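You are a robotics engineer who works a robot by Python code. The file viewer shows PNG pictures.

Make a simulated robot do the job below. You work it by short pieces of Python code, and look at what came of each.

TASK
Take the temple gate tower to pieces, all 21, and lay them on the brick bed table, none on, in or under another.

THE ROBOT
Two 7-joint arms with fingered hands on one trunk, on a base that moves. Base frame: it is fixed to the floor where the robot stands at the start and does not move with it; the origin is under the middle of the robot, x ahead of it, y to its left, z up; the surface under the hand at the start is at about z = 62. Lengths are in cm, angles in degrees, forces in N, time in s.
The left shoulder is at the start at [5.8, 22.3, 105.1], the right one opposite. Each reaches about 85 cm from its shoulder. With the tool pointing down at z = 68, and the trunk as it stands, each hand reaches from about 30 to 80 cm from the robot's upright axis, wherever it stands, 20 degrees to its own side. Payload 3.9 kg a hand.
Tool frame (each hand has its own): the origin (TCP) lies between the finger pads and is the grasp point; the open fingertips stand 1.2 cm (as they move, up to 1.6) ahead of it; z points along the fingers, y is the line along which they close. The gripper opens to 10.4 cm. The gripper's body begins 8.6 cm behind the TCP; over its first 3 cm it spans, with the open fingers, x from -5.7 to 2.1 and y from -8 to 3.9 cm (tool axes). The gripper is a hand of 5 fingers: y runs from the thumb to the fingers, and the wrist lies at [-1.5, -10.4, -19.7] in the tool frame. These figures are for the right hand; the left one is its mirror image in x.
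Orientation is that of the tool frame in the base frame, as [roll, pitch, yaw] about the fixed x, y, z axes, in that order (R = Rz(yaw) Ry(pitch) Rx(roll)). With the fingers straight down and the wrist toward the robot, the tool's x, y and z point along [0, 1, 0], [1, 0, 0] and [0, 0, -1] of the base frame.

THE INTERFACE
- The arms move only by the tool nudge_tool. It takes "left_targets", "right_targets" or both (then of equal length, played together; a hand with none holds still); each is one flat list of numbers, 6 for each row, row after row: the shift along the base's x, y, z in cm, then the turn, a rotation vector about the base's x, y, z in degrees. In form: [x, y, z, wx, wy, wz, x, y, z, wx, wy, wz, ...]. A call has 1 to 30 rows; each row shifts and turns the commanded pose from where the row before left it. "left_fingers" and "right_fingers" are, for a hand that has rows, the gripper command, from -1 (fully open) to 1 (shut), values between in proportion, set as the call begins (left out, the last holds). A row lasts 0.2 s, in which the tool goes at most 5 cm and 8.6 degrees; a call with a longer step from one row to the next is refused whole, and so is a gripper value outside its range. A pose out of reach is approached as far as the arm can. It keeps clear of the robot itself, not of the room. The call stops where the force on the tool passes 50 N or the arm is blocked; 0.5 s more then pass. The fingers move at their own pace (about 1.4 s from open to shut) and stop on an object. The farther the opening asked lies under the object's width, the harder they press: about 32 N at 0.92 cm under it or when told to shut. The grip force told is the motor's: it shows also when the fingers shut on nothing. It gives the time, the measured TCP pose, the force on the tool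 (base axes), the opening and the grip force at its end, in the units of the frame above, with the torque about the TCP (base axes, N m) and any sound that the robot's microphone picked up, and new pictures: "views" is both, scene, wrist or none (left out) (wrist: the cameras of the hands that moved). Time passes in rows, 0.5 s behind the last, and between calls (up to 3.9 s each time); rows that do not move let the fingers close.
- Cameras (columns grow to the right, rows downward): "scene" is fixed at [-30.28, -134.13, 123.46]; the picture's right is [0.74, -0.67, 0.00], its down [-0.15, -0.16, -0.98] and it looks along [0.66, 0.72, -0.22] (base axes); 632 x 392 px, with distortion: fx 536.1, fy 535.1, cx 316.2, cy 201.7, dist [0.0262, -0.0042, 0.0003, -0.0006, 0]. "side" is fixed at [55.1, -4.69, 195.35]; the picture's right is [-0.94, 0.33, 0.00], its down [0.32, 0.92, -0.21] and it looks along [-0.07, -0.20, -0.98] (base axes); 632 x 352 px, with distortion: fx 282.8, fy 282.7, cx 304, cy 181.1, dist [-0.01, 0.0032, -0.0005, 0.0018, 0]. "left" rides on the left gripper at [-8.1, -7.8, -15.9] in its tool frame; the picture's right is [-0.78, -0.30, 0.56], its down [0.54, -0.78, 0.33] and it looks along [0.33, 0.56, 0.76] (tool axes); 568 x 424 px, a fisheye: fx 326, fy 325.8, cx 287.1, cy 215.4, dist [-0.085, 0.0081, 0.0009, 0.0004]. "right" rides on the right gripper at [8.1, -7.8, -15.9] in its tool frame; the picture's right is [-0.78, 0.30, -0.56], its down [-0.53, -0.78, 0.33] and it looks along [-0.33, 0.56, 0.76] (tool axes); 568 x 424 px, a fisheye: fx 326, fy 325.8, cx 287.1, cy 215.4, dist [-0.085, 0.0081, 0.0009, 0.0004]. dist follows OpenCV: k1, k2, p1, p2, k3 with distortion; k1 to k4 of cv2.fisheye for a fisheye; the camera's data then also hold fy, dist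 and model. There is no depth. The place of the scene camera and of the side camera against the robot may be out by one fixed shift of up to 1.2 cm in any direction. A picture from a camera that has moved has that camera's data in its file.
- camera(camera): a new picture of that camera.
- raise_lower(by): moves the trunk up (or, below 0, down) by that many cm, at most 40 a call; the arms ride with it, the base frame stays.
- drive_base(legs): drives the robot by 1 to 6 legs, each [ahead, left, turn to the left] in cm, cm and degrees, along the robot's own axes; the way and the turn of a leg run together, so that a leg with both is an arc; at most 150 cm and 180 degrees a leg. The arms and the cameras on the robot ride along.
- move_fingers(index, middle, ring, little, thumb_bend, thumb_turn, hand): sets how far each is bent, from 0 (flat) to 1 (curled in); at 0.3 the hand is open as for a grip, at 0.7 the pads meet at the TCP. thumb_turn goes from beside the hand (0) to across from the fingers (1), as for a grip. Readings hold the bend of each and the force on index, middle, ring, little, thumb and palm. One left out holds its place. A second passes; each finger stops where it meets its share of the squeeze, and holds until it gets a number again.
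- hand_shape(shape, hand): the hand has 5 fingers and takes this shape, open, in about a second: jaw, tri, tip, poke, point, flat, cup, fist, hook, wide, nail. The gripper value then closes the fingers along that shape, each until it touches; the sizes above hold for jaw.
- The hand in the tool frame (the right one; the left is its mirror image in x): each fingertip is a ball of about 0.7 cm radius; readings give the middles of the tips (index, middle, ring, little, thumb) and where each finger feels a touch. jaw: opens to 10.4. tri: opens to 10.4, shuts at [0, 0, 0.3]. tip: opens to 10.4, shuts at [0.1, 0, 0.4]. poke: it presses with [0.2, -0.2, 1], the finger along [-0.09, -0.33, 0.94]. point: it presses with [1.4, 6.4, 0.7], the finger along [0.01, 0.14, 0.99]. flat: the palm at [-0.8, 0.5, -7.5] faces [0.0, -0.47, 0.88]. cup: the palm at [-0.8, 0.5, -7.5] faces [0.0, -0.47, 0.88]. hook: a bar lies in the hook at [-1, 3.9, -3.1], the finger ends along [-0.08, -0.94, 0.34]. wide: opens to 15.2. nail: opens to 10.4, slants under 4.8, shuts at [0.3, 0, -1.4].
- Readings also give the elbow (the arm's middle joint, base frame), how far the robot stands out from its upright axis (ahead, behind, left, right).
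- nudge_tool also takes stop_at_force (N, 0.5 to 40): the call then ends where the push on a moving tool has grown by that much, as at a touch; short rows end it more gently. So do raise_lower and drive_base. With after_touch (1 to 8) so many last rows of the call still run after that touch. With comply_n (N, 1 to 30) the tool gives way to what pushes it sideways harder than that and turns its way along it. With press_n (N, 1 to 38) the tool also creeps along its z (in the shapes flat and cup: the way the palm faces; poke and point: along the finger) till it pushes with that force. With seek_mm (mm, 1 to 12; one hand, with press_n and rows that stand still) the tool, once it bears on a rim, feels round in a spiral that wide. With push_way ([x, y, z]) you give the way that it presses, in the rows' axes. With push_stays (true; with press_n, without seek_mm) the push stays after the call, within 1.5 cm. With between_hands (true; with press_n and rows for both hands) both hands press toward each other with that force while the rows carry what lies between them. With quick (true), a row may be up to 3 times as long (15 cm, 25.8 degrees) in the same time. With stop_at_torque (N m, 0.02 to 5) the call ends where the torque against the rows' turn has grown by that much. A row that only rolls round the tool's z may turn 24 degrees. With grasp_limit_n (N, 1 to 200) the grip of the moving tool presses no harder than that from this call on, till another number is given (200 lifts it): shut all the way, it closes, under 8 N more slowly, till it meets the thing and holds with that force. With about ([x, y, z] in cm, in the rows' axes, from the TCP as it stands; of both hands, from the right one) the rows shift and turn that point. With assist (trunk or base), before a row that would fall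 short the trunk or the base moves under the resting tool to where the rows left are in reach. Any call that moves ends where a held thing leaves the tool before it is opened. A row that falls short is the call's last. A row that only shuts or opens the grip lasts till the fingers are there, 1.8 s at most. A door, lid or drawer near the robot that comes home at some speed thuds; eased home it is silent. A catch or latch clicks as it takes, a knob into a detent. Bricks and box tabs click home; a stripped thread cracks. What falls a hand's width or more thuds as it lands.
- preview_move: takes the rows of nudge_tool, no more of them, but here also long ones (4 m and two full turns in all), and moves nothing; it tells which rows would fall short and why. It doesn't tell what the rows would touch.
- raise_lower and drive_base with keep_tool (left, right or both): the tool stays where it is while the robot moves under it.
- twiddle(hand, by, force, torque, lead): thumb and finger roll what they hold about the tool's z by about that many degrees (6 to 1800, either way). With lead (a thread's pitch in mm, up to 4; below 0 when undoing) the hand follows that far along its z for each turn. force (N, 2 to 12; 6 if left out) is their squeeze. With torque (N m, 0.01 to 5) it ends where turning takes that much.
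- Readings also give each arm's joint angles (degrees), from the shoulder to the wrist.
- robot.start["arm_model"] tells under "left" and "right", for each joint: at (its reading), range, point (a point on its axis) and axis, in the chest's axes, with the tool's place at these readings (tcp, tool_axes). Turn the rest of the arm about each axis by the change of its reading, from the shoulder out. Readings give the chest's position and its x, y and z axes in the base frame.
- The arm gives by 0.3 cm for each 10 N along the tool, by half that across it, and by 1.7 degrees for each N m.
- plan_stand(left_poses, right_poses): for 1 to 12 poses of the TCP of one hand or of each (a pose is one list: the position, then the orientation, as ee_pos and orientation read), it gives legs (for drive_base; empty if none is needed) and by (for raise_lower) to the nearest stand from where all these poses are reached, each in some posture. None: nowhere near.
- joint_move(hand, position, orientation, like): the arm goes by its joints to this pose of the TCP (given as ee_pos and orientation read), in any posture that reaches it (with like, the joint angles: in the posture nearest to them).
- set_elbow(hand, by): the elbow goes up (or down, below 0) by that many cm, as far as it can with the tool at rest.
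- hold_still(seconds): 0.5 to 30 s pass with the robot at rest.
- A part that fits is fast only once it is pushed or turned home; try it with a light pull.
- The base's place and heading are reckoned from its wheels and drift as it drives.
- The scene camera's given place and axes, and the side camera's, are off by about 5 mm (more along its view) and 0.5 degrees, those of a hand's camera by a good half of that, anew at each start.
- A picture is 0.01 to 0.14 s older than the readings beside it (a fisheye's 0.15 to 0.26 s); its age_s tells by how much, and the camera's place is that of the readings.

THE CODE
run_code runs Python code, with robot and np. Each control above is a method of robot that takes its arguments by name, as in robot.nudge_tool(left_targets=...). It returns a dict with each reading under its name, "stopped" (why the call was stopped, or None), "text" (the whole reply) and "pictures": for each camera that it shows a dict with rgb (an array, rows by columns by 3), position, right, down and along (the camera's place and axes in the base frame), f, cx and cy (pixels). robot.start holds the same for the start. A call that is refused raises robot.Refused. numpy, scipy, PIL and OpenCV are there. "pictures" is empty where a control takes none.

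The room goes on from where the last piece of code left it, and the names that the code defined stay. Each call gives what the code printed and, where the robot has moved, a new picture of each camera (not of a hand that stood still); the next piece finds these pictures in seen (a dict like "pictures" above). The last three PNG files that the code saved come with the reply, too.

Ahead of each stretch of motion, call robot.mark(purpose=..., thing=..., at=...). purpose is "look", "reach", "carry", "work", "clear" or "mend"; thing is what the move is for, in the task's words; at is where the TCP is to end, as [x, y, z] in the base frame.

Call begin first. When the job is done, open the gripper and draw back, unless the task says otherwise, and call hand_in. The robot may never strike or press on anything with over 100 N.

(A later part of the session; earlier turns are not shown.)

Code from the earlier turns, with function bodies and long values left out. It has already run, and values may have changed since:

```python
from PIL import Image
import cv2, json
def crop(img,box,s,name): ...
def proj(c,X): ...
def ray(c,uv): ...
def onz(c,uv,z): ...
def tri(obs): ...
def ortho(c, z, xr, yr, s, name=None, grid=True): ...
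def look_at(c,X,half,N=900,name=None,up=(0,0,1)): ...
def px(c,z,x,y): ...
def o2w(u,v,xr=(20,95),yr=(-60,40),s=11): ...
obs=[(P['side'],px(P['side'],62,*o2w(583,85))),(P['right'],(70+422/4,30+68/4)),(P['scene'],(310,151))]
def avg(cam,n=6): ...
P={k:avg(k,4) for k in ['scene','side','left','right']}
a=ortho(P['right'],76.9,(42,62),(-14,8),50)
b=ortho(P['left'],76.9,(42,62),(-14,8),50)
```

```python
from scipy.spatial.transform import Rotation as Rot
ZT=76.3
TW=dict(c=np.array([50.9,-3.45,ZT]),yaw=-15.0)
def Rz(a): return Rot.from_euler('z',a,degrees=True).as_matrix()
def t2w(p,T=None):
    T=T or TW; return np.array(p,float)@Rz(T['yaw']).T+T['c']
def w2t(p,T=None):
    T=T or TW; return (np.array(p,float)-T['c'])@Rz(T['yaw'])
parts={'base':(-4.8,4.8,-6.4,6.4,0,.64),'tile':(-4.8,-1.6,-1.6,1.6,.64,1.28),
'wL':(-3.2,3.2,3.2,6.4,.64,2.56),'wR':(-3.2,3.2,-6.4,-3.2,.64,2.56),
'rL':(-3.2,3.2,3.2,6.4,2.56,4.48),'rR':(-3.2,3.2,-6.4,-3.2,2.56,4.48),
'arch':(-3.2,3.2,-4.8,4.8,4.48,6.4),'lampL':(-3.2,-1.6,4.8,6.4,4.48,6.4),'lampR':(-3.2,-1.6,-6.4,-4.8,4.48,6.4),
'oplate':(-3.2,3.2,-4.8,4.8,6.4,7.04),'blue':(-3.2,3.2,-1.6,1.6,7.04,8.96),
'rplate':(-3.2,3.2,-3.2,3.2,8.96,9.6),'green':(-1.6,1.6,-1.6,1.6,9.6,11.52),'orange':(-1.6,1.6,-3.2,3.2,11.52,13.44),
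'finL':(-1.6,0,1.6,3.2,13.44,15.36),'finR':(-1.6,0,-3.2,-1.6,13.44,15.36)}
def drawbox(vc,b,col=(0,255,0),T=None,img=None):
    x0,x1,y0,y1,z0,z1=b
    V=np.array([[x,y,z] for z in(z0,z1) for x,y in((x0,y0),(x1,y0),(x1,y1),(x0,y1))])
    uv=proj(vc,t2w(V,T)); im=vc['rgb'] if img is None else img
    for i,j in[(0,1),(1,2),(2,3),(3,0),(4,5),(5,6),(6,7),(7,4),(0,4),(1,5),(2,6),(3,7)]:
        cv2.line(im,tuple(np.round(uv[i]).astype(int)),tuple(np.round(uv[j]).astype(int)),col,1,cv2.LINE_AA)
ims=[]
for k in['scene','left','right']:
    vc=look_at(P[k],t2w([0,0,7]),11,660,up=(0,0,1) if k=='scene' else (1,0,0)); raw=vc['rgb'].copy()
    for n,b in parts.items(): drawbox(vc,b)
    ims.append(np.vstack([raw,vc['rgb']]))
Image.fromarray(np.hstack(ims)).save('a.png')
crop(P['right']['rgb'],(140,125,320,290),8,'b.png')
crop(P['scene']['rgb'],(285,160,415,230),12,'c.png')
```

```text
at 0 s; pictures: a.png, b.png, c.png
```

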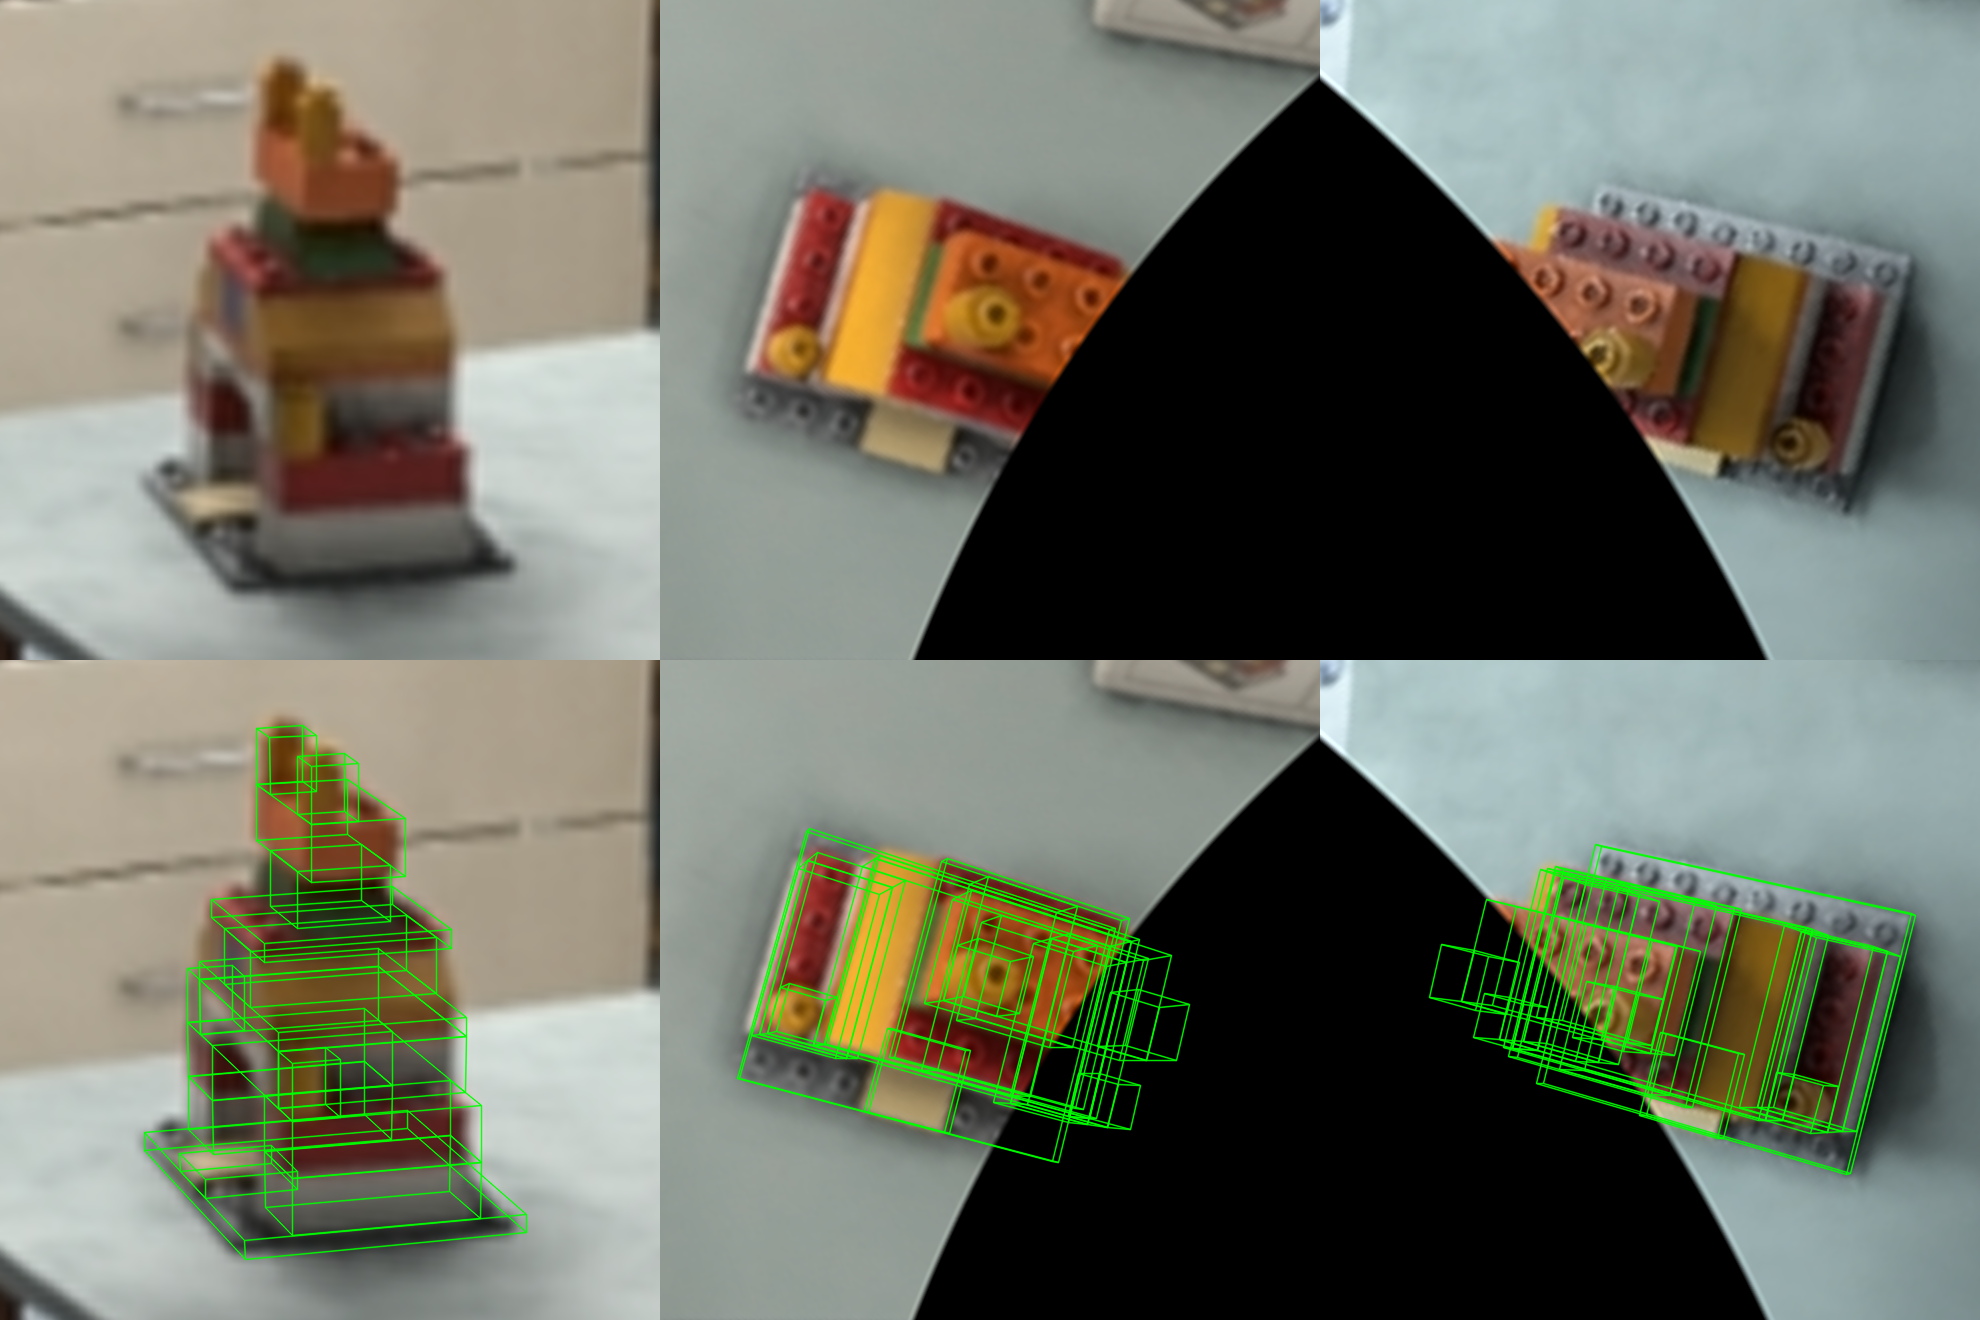

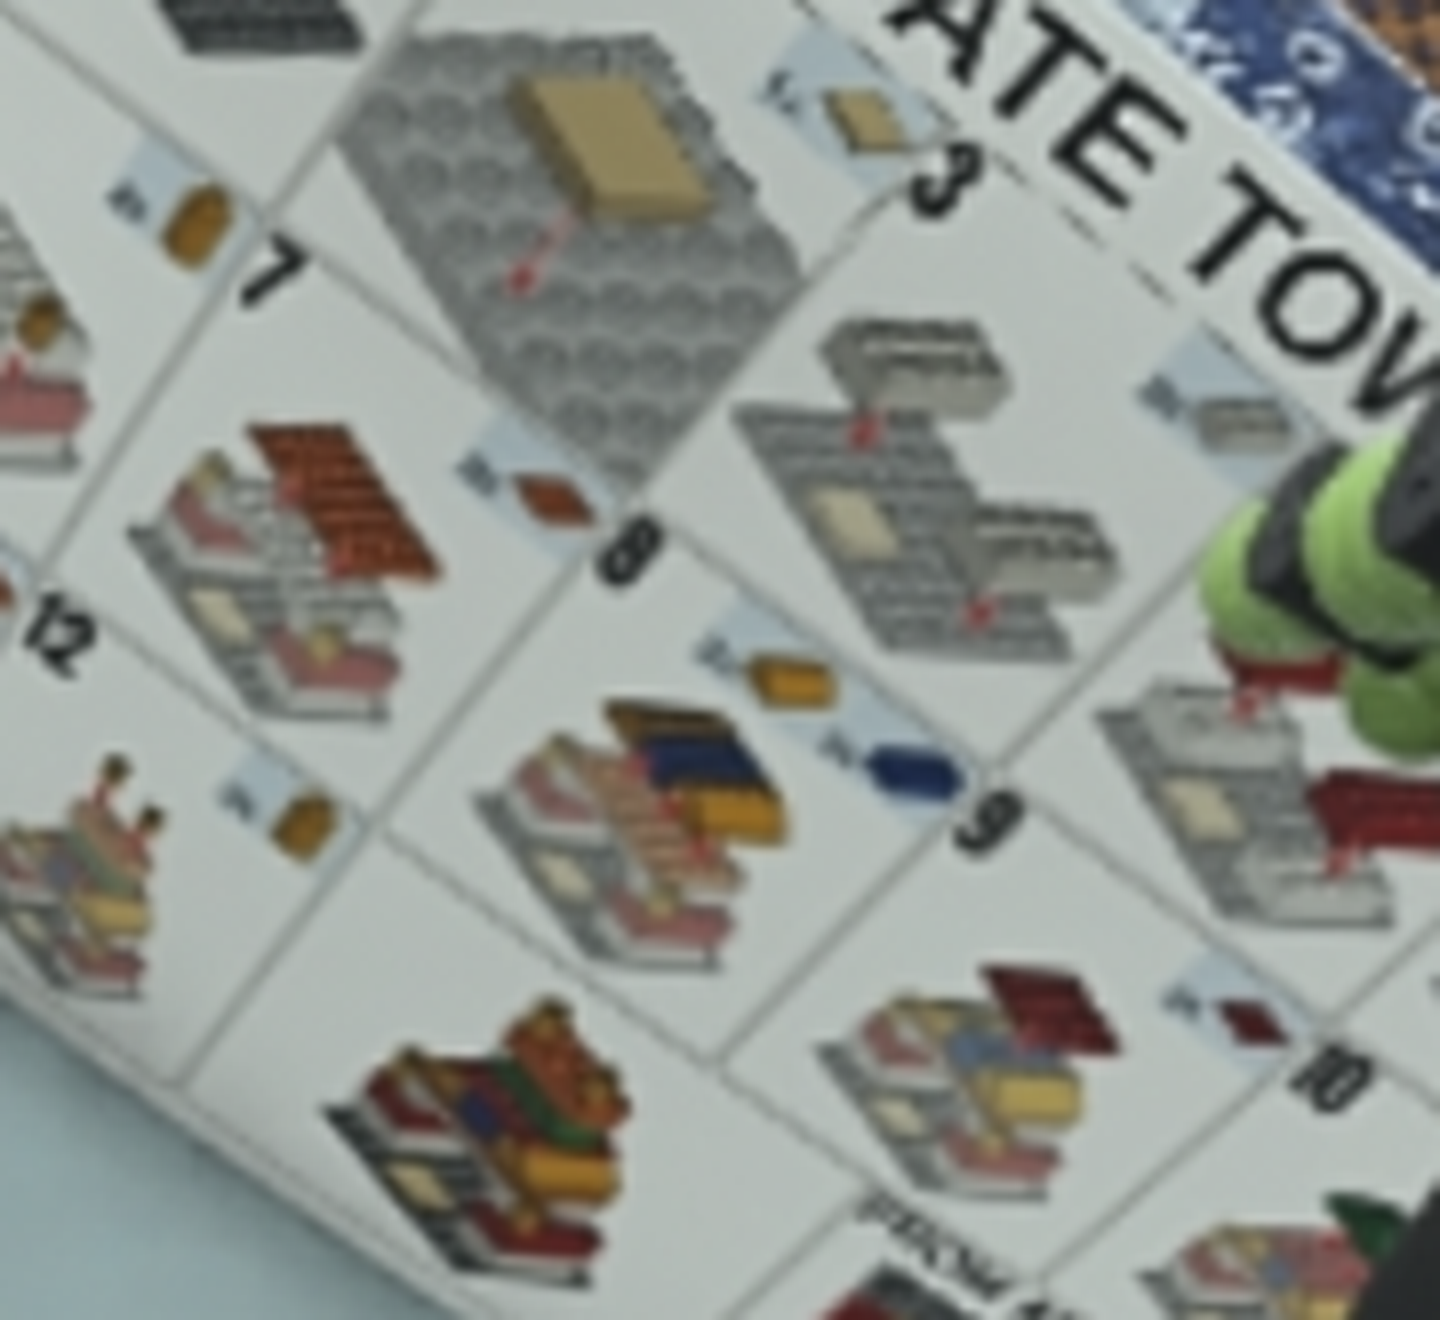

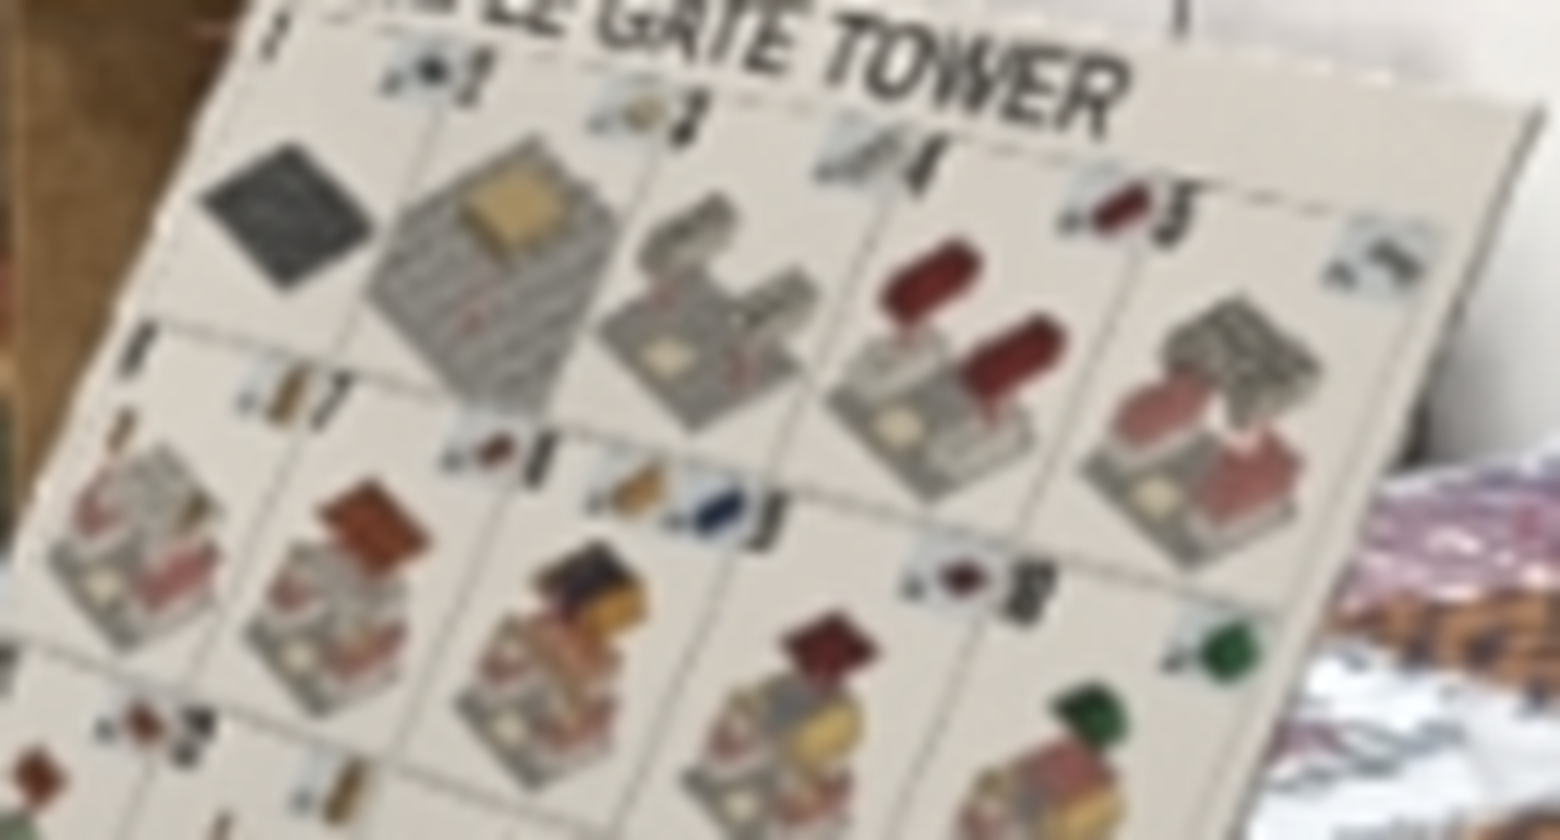

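```python
from scipy.spatial.transform import Slerp
from scipy.interpolate import PchipInterpolator, CubicSpline
np.set_printoptions(precision=2,suppress=True,linewidth=160)
R0=np.array([[0,1,0],[1,0,0],[0,0,-1]],float).T
def Rx(a): return Rot.from_euler('x',a,degrees=True).as_matrix()
def Ry(a): return Rot.from_euler('y',a,degrees=True).as_matrix()
def ori(yaw,lean=0,pitch=0):
    # lean>0: hand body leans to the left (+Y) ; pitch>0: hand body leans to the front (toward robot)
    return Rz(yaw)@Rx(-lean)@Ry(-pitch)@R0
def eul(R): return Rot.from_matrix(R).as_euler('xyz',degrees=True)
def meas(r,h): return np.array(r[h+'_ee_pos'],float),Rot.from_euler('xyz',r[h+'_orientation'],degrees=True).as_matrix()
last=robot.start
CMD={h:meas(last,h) for h in('left','right')}
def rows_between(poses):
    out=[]
    for (p0,Ra),(p1,Rb) in zip(poses[:-1],poses[1:]):
        out+=list(p1-p0)+list(np.degrees(Rot.from_matrix(Rb@Ra.T).as_rotvec()))
    return [float(x) for x in out]
print(ori(0,50)[:,2],ori(0,0,20)[:,2])
for a in(45,60,75):
  for z in (7.7,3.5,1.7):
    tgt=(t2w([0,1.5,z]),ori(-15,a))
    r=robot.preview_move(left_targets=rows_between([CMD['left'],tgt]))
    print(a,z,r['text'][:400].replace('\n',' | '))
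for b,p,yaw in((20,t2w([0,-2,15]),-15),(0,t2w([0,-2,9]),-15),(20,[42,-60,78],0),(20,[53,-60,78],0),(20,[42,-20,78],0),(0,t2w([0,0,6]),75),(40,t2w([0,4,4]),-15)):
    tgt=(np.array(p,float),ori(yaw,-b))
    r=robot.preview_move(right_targets=rows_between([CMD['right'],tgt]))
    print(b,p,r['text'][:400].replace('\n',' | '))
print(r.keys())
```

```text
[ 0.   -0.77 -0.64] [ 0.34  0.   -0.94]
45 7.7 every row is in reach | left fingertips at the last pose, as now bent (base frame): [[56.6, -4.2, 84.3], [57.0, -3.1, 83.1], [57.4, -1.7, 82.1], [57.8, 0.7, 82.4], [45.4, -0.7, 84.0]]
45 3.5 every row is in reach | left fingertips at the last pose, as now bent (base frame): [[56.6, -4.2, 80.1], [57.0, -3.1, 78.9], [57.4, -1.7, 77.9], [57.8, 0.7, 78.2], [45.4, -0.7, 79.8]]
45 1.7 every row is in reach | left fingertips at the last pose, as now bent (base frame): [[56.6, -4.2, 78.3], [57.0, -3.1, 77.1], [57.4, -1.7, 76.1], [57.8, 0.7, 76.4], [45.4, -0.7, 78.0]]
60 7.7 every row is in reach | left fingertips at the last pose, as now bent (base frame): [[56.6, -4.1, 84.5], [56.9, -3.4, 83.0], [57.3, -2.3, 81.7], [57.6, 0.1, 81.3], [45.4, -0.7, 84.0]]
60 3.5 every row is in reach | left fingertips at the last pose, as now bent (base frame): [[56.6, -4.1, 80.3], [56.9, -3.4, 78.8], [57.3, -2.3, 77.5], [57.6, 0.1, 77.1], [45.4, -0.7, 79.8]]
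60 1.7 every row is in reach | left fingertips at the last pose, as now bent (base frame): [[56.6, -4.1, 78.5], [56.9, -3.4, 77.0], [57.3, -2.3, 75.7], [57.6, 0.1, 75.3], [45.4, -0.7, 78.0]]
75 7.7 every row is in reach | left fingertips at the last pose, as now bent (base frame): [[56.6, -4.0, 84.6], [56.8, -3.7, 83.0], [57.1, -2.9, 81.4], [57.4, -0.7, 80.5], [45.4, -0.7, 84.1]]
75 3.5 every row is in reach | left fingertips at the last pose, as now bent (base frame): [[56.6, -4.0, 80.4], [56.8, -3.7, 78.8], [57.1, -2.9, 77.2], [57.4, -0.7, 76.3], [45.4, -0.7, 79.9]]
75 1.7 every row is in reach | left fingertips at the last pose, as now bent (base frame): [[56.6, -4.0, 78.6], [56.8, -3.7, 77.0], [57.1, -2.9, 75.4], [57.4, -0.7, 74.5], [45.4, -0.7, 78.1]]
20 [50.38 -5.38 91.3 ] every row is in reach | right fingertips at the last pose, as now bent (base frame): [[55.9, -6.3, 91.3], [55.6, -7.8, 90.6], [55.1, -9.5, 90.4], [54.4, -11.5, 91.7], [44.4, -3.9, 91.2]]
0 [50.38 -5.38 85.3 ] every row is in reach | right fingertips at the last pose, as now bent (base frame): [[55.9, -6.4, 85.1], [55.5, -8.0, 85.0], [55.1, -9.7, 85.4], [54.5, -11.1, 87.3], [44.4, -3.9, 85.2]]
20 [42, -60, 78] right hand would fall short: row 1 (row 1: joint 7 at its end (1 is at the shoulder); short by 17.9 cm and 7.0 degrees; another posture of the arm reaches the last pose; with assist the robot looks for a place from which the rows are in reach) | right fingertips at the last pose, as now bent (base frame): [[47.5, -59.4, 78.0], [47.6, -61.0, 77.3], [47.6, -62.7, 77.1], [47.4, -64.8, 78.4], [35.8, -60
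20 [53, -60, 78] right hand would fall short: row 1 (row 1: joint 7 at its end (1 is at the shoulder); short by 17.5 cm and 8.0 degrees; another posture of the arm reaches the last pose; with assist the robot looks for a place from which the rows are in reach) | right fingertips at the last pose, as now bent (base frame): [[58.5, -59.4, 78.0], [58.6, -61.0, 77.3], [58.6, -62.7, 77.1], [58.4, -64.8, 78.4], [46.8, -60
20 [42, -20, 78] every row is in reach | right fingertips at the last pose, as now bent (base frame): [[47.5, -19.4, 78.0], [47.6, -21.0, 77.3], [47.6, -22.7, 77.1], [47.4, -24.8, 78.4], [35.8, -20.0, 77.9]]
0 [50.9  -3.45 82.3 ] right hand would fall short: row 1 (row 1: joint 7 at its end (1 is at the shoulder); short by 11.6 cm and 23.0 degrees; another posture of the arm reaches the last pose; with assist the robot looks for a place from which the rows are in reach) | right fingertips at the last pose, as now bent (base frame): [[51.5, 2.2, 82.1], [53.2, 1.9, 82.0], [54.8, 1.5, 82.4], [56.2, 0.9, 84.3], [49.1, -9.2, 82.2
40 [51.94  0.41 80.3 ] every row is in reach | right fingertips at the last pose, as now bent (base frame): [[57.4, -0.5, 80.5], [57.2, -1.8, 79.3], [56.8, -3.3, 78.6], [56.0, -5.5, 79.0], [46.0, 2.0, 80.2]]
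dict_keys(['stopped', 'text', 'every row is in reach', 'right fingertips at the last pose, as now bent (base frame)', 'pictures'])
at 0 s; pictures: scene, side
```

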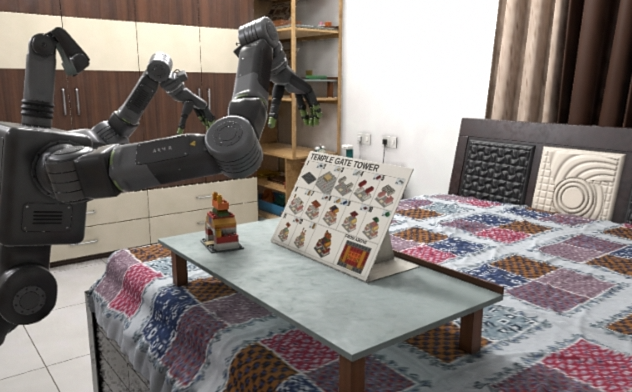

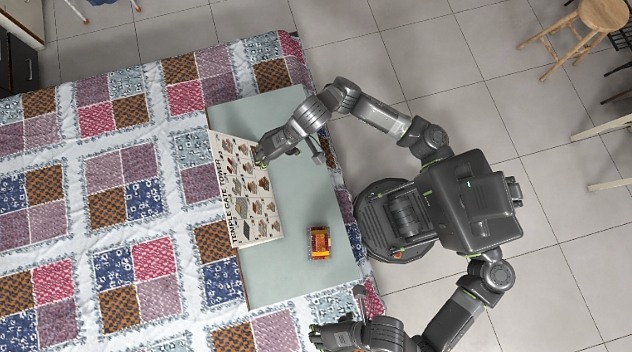

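```python
from scipy.optimize import least_squares
AM=robot.start['arm_model']
def fk(h,q,rd=None):
    rd=rd or last
    m=AM[h]; R=np.eye(3); t=np.zeros(3); pts=[]
    for i in range(7):
        a=np.array(m['axis'][i]);p=np.array(m['point'][i])
        pts.append(R@p+t)
        Ri=Rot.from_rotvec(a/np.linalg.norm(a)*np.radians(q[i]-m['at'][i])).as_matrix()
        t=t+R@(p-Ri@p); R=R@Ri
    C=np.array(rd['chest axes']).T; c=np.array(rd['chest position'])
    return C@(R@np.array(m['tcp'])+t)+c, C@R@np.array(m['tool_axes']).T, np.array(pts)@C.T+c
def ik(h,p,R,q0,rd=None,w=0.01):
    rg=np.array(AM[h]['range']); q0=np.clip(np.array(q0,float),rg[:,0]+1e-3,rg[:,1]-1e-3)
    def f(q):
        pp,RR,_=fk(h,q,rd); return np.r_[pp-p,np.degrees(Rot.from_matrix(RR@R.T).as_rotvec())*0.5,w*(q-q0)]
    s=least_squares(f,q0,bounds=(rg[:,0],rg[:,1])); return s.x,np.linalg.norm(s.fun[:6])
print(fk('right',last['right_joint angles'])[:2])
qA=last['right_joint angles']; qB=[111.4,47.1,-51.1,86.2,71,-107.8,30]
print(fk('right',qB)[:2])
for b,p,yaw in((20,t2w([0,-2,15]),-15),(0,t2w([0,-2,9]),-15),(20,t2w([0,-2,9]),-15),(20,[42,-60,78],0),(20,[42,-60,78],-20),(20,[53,-60,78],-15),(20,[42,-20,78],0),(20,[42,-40,78],-15),(0,t2w([0,0,6]),75),(0,t2w([0,0,6]),-105),(40,t2w([0,4,4]),-15)):
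    print(b,np.array(p),yaw)
    for q0 in (qA,qB,[40,30,-30,80,60,-60,30]):
        q,e=ik('right',np.array(p,float),ori(yaw,-b),q0); print('   ',q.round(),round(e,2),fk('right',q)[2][3].round())
for a in(45,60,75):
    q,e=ik('left',t2w([0,1.5,7.7]),ori(-15,a),last['left_joint angles']); print('L',a,q.round(),round(e,2),fk('left',q)[2][[3,5,6]].round().tolist())
```

```text
(array([ 54.46, -30.76, 113.94]), array([[-0.,  1., -0.],
       [ 1.,  0., -0.],
       [-0., -0., -1.]]))
(array([ 54.44, -30.77, 113.94]), array([[-0.,  1., -0.],
       [ 1.,  0., -0.],
       [-0., -0., -1.]]))
20 [50.38 -5.38 91.3 ] -15
    [  78.   30.  -57.  121. -137.  101.  -88.] 0.03 [ 33. -37.  95.]
    [  78.   30.  -57.  121.   43. -101.   91.] 0.03 [ 33. -37.  95.]
    [  63.   17.  -38.  121.   28. -113.   74.] 0.03 [ 32. -31.  87.]
0 [50.38 -5.38 85.3 ] -15
    [  81.   22.  -70.  112. -141.  110.  -93.] 0.03 [ 36. -33.  96.]
    [  81.   22.  -70.  112.   39. -110.   87.] 0.03 [ 36. -33.  96.]
    [  74.   19.  -62.  112.   32. -115.   80.] 0.05 [ 35. -31.  92.]
20 [50.38 -5.38 85.3 ] -15
    [  70.   31.  -60.  121. -145.   96.  -89.] 0.03 [ 31. -38.  92.]
    [ 70.  31. -60. 121.  35. -96.  91.] 0.03 [ 31. -38.  92.]
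    [  53.   17.  -39.  121.   20. -106.   71.] 0.03 [ 29. -31.  83.]
20 [ 42 -60  78] 0
    [ 136.  103. -131.   94.  -89.   49. -172.] 8.3 [  2. -55. 101.]
    [ 86.  94. -95.  72. 136. -49. -36.] 0.07 [  6. -55. 105.]
    [ 13.  57.  33.  72.  80. -85. -24.] 0.03 [  8. -50.  88.]
20 [ 42 -60  78] -20
    [ 143.  107. -135.   88.  -87.   48. -172.] 0.87 [  1. -54.  98.]
    [  97.  100. -105.   86.  113.  -35.   -1.] 0.06 [  2. -55. 105.]
    [  5.  51.  41.  86.  66. -79.  -1.] 0.03 [  6. -48.  85.]
20 [ 53 -60  78] -15
    [  37.   76.  -26.   71.  -89.   49. -172.] 2.79 [ 11. -54.  98.]
    [ 59.  78. -55.  62. 110. -47.  -8.] 0.05 [ 13. -54. 100.]
    [ 35.  63.  -2.  62.  80. -65.  -6.] 0.02 [ 14. -51.  92.]
20 [ 42 -20  78] 0
    [  61.   74.  -69.  135. -137.   54. -103.] 0.05 [ 15. -53.  99.]
    [ 61.  74. -69. 135.  43. -54.  77.] 0.05 [ 15. -53.  99.]
    [ 18.  49. -14. 135.  44. -76.  51.] 0.03 [ 11. -47.  84.]
20 [ 42 -40  78] -15
    [  86.   99.  -96.  121. -116.   33. -123.] 0.05 [  3. -55. 106.]
    [ 86.  99. -96. 121.  64. -33.  57.] 0.05 [  3. -55. 106.]
    [ -0.  42.  29. 121.  55. -80.  25.] 0.03 [  3. -45.  81.]
0 [50.9  -3.45 82.3 ] 75
    [ 119.   31. -122.  108.  -91.   28. -172.] 4.76 [ 34. -37. 114.]
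    [ 74.  30. -59.  97.  80. -73. -18.] 0.02 [ 32. -37.  93.]
    [ 64.  24. -45.  97.  71. -84. -20.] 0.02 [ 32. -34.  89.]
0 [50.9  -3.45 82.3 ] -105
    [ 105.   -2. -105.   66.  -85.  115.  -10.] 0.05 [ 38. -19. 108.]
    [ 105.   -2. -105.   66.   95. -115.  170.] 0.05 [ 38. -19. 108.]
    [  50.  -23.  -13.   71.  -47. -115.  103.] 13.81 [27. -9. 83.]
40 [51.94  0.41 80.3 ] -15
    [  50.   27.  -53.  117. -161.   74.  -86.] 0.04 [ 26. -36.  83.]
    [ 50.  27. -53. 117.  19. -74.  94.] 0.04 [ 26. -36.  83.]
    [ 34.  10. -32. 117.  11. -80.  69.] 0.03 [ 21. -27.  76.]
L 45 [ 47.  20. -33. 107.  54. -69.  47.] 0.02 [[26.0, 33.0, 81.0], [45.0, 15.0, 97.0], [47.0, 11.0, 94.0]]
L 60 [ 38.  16. -23. 103.  63. -64.  39.] 0.02 [[22.0, 31.0, 78.0], [46.0, 18.0, 93.0], [48.0, 13.0, 90.0]]
L 75 [ 31.   8. -13.  99.  72. -64.  30.] 0.03 [[19.0, 26.0, 76.0], [46.0, 19.0, 88.0], [48.0, 15.0, 87.0]]
at 0 s; pictures: none, as the robot has not moved
```

```python
def dense(poses,rad=4.0):
    # polyline of (p,R) with rounded corners
    n=len(poses); Ps=np.array([p for p,_ in poses]); sl=Slerp(np.arange(n),Rot.from_matrix([R for _,R in poses]))
    def lin(u):
        i=min(int(u),n-2); return Ps[i]+(Ps[i+1]-Ps[i])*(u-i)
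    L=np.linalg.norm(np.diff(Ps,axis=0),axis=1)+1e-9
    rads=rad if np.iterable(rad) else [rad]*n
    out=[];u0=0
    for i in range(1,n):
        if i<n-1:
            a=min(0.5 if i>1 else 0.8,rads[i]/L[i-1]); b=min(0.5 if i<n-2 else 0.8,rads[i]/L[i])
            for u in np.linspace(u0,i-a,40): out.append((lin(u),u))
            for t in np.linspace(0,1,40):
                w=np.array([(1-t)**2,2*t*(1-t),t*t]); out.append((w[0]*lin(i-a)+w[1]*Ps[i]+w[2]*lin(i+b),w@[i-a,i,i+b]))
            u0=i+b
        else:
            for u in np.linspace(u0,i,40): out.append((lin(u),u))
    return np.array([o[0] for o in out]),sl(np.clip([o[1] for o in out],0,n-1))
def plan(h,wps,v=4.2,w=7.5,rad=4.0,N=None,ramp=2.0):
    poses=[CMD[h]]+[(np.array(p,float),R) for p,R in wps]
    Pd,Rd=dense(poses,rad)
    ds=np.maximum(np.linalg.norm(np.diff(Pd,axis=0),axis=1)/v,np.degrees((Rd[1:]*Rd[:-1].inv()).magnitude())/w)+1e-9
    s=np.r_[0,np.cumsum(ds)]; S=s[-1]
    n=max(int(np.ceil(S+ramp if S>ramp else 2*np.sqrt(S*ramp))),1)
    if N=='?': return n
    if N: n=max(n,N)
    rp=min(ramp,n/2); t=np.linspace(0,n,n*20+1); vv=np.minimum(1,np.minimum(t,n-t)/rp); c=np.r_[0,np.cumsum((vv[1:]+vv[:-1])/2)]; c=c/c[-1]*S
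    sk=np.clip(c[::20],0,S)
    pk=np.c_[[np.interp(sk,s,Pd[:,j]) for j in range(3)]].T; Rk=Slerp(s,Rd)(sk).as_matrix()
    return list(zip(pk,Rk))
def tips(h,r=None):
    r=r or last; p,R=meas(r,h); return np.array(r[h+'_fingertips'])@R.T+p
def show(r,hands=('left','right'),full=False):
    if r.get('stopped'): print('STOPPED:',r['stopped'])
    for k in r:
        if 'sound' in k or 'heard' in k: print(k,r[k])
    for h in hands:
        p,R=meas(r,h)
        print(h[0].upper(),'p',p,'T',w2t(p),'err',p-CMD[h][0],np.degrees(Rot.from_matrix(R@CMD[h][1].T).as_rotvec()).round(1),'F',r[h+'_wrist_force'],'M',r[h+'_moment'],'w',r[h+'_grip_width'],'g',r[h+'_gripper_force'],'ff',r[h+'_finger forces'])
        if full: print('   tipsT',w2t(tips(h,r)).round(2).tolist(),'q',r[h+'_joint angles'])
LOG=[]
def go(left=None,right=None,lf=None,rf=None,v=4.2,w=7.5,rad=4.0,hold=0,N=None,ramp=2.0,check=True,quiet=False,**kw):
    global last
    W={h:x for h,x in(('left',left),('right',right)) if x is not None}
    n=max([plan(h,x,v,w,rad,'?',ramp) for h,x in W.items()]+[N or 0])
    PL={h:plan(h,x,v,w,rad,n,ramp) for h,x in W.items()}
    a={h+'_targets':rows_between(pl)+[0.0]*6*hold for h,pl in PL.items()}
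    if check:
        pv=robot.preview_move(**a)
        if 'every row is in reach' not in pv['text']: print('PREVIEW',pv['text']); raise RuntimeError('not in reach')
    if lf is not None: a['left_fingers']=float(lf)
    if rf is not None: a['right_fingers']=float(rf)
    r=robot.nudge_tool(**a,**kw); last=r; LOG.append(r)
    for h in PL: CMD[h]=meas(r,h) if r['stopped'] else PL[h][-1]
    if not quiet or r['stopped']: show(r,tuple(PL))
    return r
def gv(wd): return float(np.clip(1-2*wd/10.4,-1,1))
def shape(h,s):
    global last
    last=robot.hand_shape(shape=s,hand=h); print(h,s,last[h+'_fingertips'],last[h+'_bend'],last[h+'_grip_width']); return last
def back(pose,d): return (pose[0]-d*pose[1][:,2],pose[1])
def up(pose,d): return (pose[0]+[0,0,d],pose[1])
HL=(t2w([0,1.6,7.9]),ori(-15,65)); FR=(t2w([-0.8,-2.4,15.2]),ori(-15,-20))
robot.mark(purpose='reach',thing='temple gate tower',at=back(HL,9)[0].tolist())
shape('left','tri'); shape('right','tip')
r=go(left=[back(HL,16),back(HL,9)],right=[up(FR,14),up(FR,6)],lf=-1,rf=gv(4.5),rad=8)
print(r['text'])
```

```text
left tri [[-0.97, 5.76, 0.3], [0.86, 5.82, 0.38], [2.47, -0.66, -5.11], [3.73, -0.79, -5.55], [0.0, -5.86, 0.18]] [0.31, 0.3, 0.93, 0.92, 0.3, 0.97] 10.19
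right tip [[0.1, 5.82, 0.31], [-0.88, -0.33, -4.34], [-2.44, -0.71, -5.24], [-3.66, -0.8, -5.7], [-0.04, -5.88, 0.24]] [0.31, 0.9, 0.93, 0.92, 0.3, 0.97] 10.33
L p [53.29  5.94 88.06] T [-0.12  9.69 11.76] err [-0.14 -0.03  0.06] [-0.2  0.1  0. ] F [0.0, 0.1, 0.4] M [0.02, 0.03, 0.01] w 10.19 g 0.1 ff [0.1, 0.0, 0.0, 0.0, 0.0, 0.0]
R p [49.27 -5.79 97.78] T [-0.97 -2.68 21.48] err [-0.24 -0.23  0.28] [-0.1 -0.1  0.3] F [0.6, 0.3, 0.5] M [0.01, -0.01, 0.02] w 4.47 g 0.1 ff [0.1, 0.0, 0.0, 0.0, 0.0, 0.0]
t: 5.5
left_ee_pos: [53.29, 5.94, 88.06]
left_orientation: [-179.9, 65.2, 75.1]
left_wrist_force: [0.0, 0.1, 0.4]
left_moment: [0.02, 0.03, 0.01]
left_grip_width: 10.19
left_gripper_force: 0.1
left_shape: tri
left_bend: [0.31, 0.3, 0.95, 0.96, 0.3, 0.97]
left_finger forces: [0.1, 0.0, 0.0, 0.0, 0.0, 0.0]
left_fingertips: [[-0.97, 5.76, 0.3], [0.86, 5.82, 0.38], [2.46, -0.69, -5.49], [3.7, -0.84, -6.2], [-0.01, -6.02, 0.25]]
left_joint angles: [42.4, 29.3, -21.4, 100.5, 83.1, -60.6, 36.3]
left_elbow: [23.0, 37.83, 81.99]
right_ee_pos: [49.27, -5.79, 97.78]
right_orientation: [179.9, -19.9, 75.3]
right_wrist_force: [0.6, 0.3, 0.5]
right_moment: [0.01, -0.01, 0.02]
right_grip_width: 4.47
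right_gripper_force: 0.1
right_shape: tip
right_bend: [0.52, 0.93, 0.95, 0.96, 0.51, 1.0]
right_finger forces: [0.1, 0.0, 0.0, 0.0, 0.0, 0.0]
right_fingertips: [[0.01, 2.89, 0.44], [-0.85, -0.28, -4.71], [-2.51, -0.7, -5.52], [-3.57, -0.78, -6.25], [0.08, -3.08, 0.34]]
right_joint angles: [97.8, 34.1, -66.3, 120.6, -120.1, 97.8, -80.8]
right_elbow: [34.27, -39.14, 104.94]
left joints allow a turn about the tool's z of: [120.0, -160.0]
right joints allow a turn about the tool's z of: [300.0, -70.0]
trunk travel left (down, up): [-17.5, 21.6]
robot x, y, heading: [-0.1, -0.04, -0.1]
stands out: [61.8, 42.3, 45.3, 46.4]
chest position: [2.03, -0.11, 105.77]
chest axes: [[0.9858, 0.0, -0.1677], [0.0, 1.0, -0.0002], [0.1677, 0.0002, 0.9858]]
at 6 s; pictures: scene, right, left, side
```

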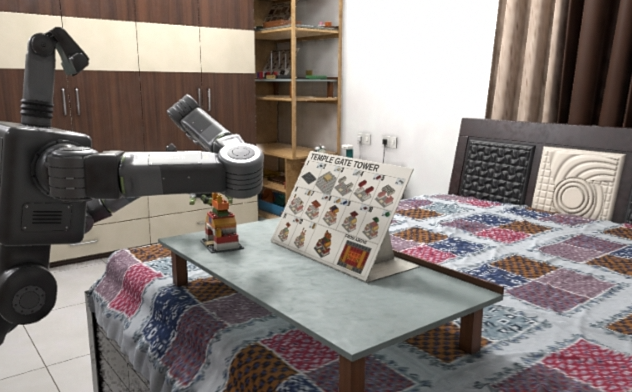

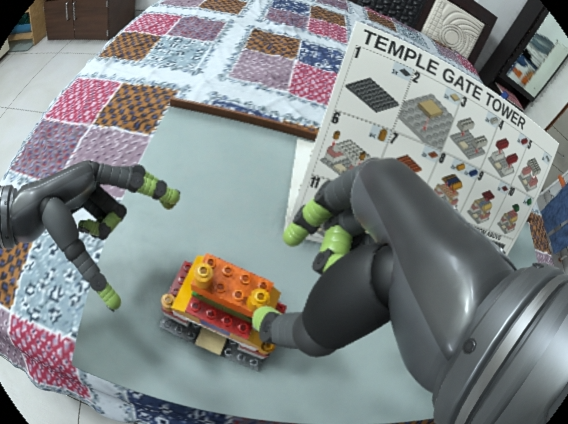

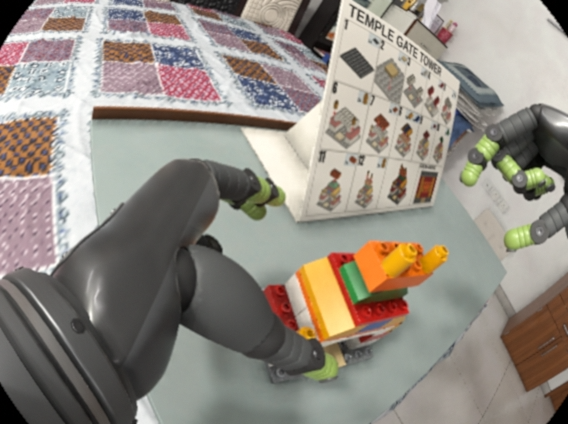

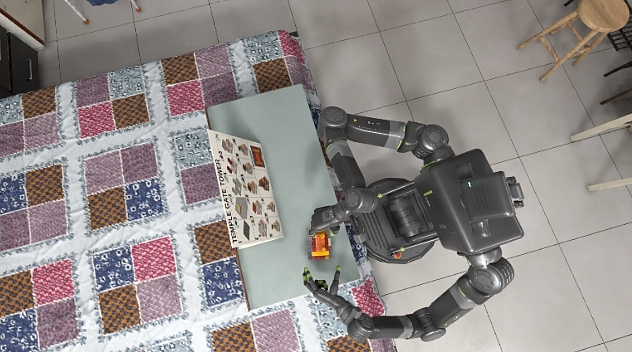

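```python
def refresh():
    global last
    r=robot.camera(camera='right'); 
    if 'right_ee_pos' in r: last=r
    return r
r=refresh(); show(last,full=True)
Q={k:avg(k,3) for k in('left','right')}
def drawtips(vc,r=None):
    for h in('left','right'):
        for t in tips(h,r):
            d=(t-vc['position'])@vc['along']
            if d>2:
                u=proj(vc,t)[0]
                if np.all(np.abs(u)<5000): cv2.circle(vc['rgb'],tuple(np.round(u).astype(int)),int(0.7*vc['f']/d),(255,0,255),1,cv2.LINE_AA)
VC={}
for k,nm in(('left','a.png'),('right','b.png')):
    vc=look_at(Q[k],t2w([0,2,10]),13,950); raw=vc['rgb'].copy(); VC[k]=vc
    for n,b in parts.items(): drawbox(vc,b)
    drawtips(vc)
    Image.fromarray(np.hstack([raw,vc['rgb']])).save(nm)
```

```text
L p [53.29  5.94 88.06] T [-0.12  9.69 11.76] err [-0.14 -0.03  0.06] [-0.2  0.1  0. ] F [0.0, 0.1, 0.4] M [0.02, 0.03, 0.01] w 10.19 g 0.1 ff [0.1, 0.0, 0.0, 0.0, 0.0, 0.0]
   tipsT [[5.64, 9.01, 12.51], [5.7, 9.71, 10.82], [-0.81, 15.7, 11.83], [-0.96, 16.87, 11.0], [-6.14, 9.46, 11.67]] q [42.4, 29.3, -21.4, 100.5, 83.1, -60.6, 36.3]
R p [49.27 -5.79 97.78] T [-0.97 -2.68 21.48] err [-0.24 -0.23  0.28] [-0.1 -0.1  0.3] F [0.6, 0.3, 0.5] M [0.01, -0.01, 0.02] w 4.47 g 0.1 ff [0.1, 0.0, 0.0, 0.0, 0.0, 0.0]
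   tipsT [[1.92, -2.51, 21.07], [-1.24, -5.09, 25.62], [-1.66, -6.92, 25.81], [-1.73, -8.17, 26.14], [-4.05, -2.51, 21.18]] q [97.8, 34.1, -66.3, 120.6, -120.1, 97.8, -80.8]
at 6 s; pictures: a.png, b.png
```

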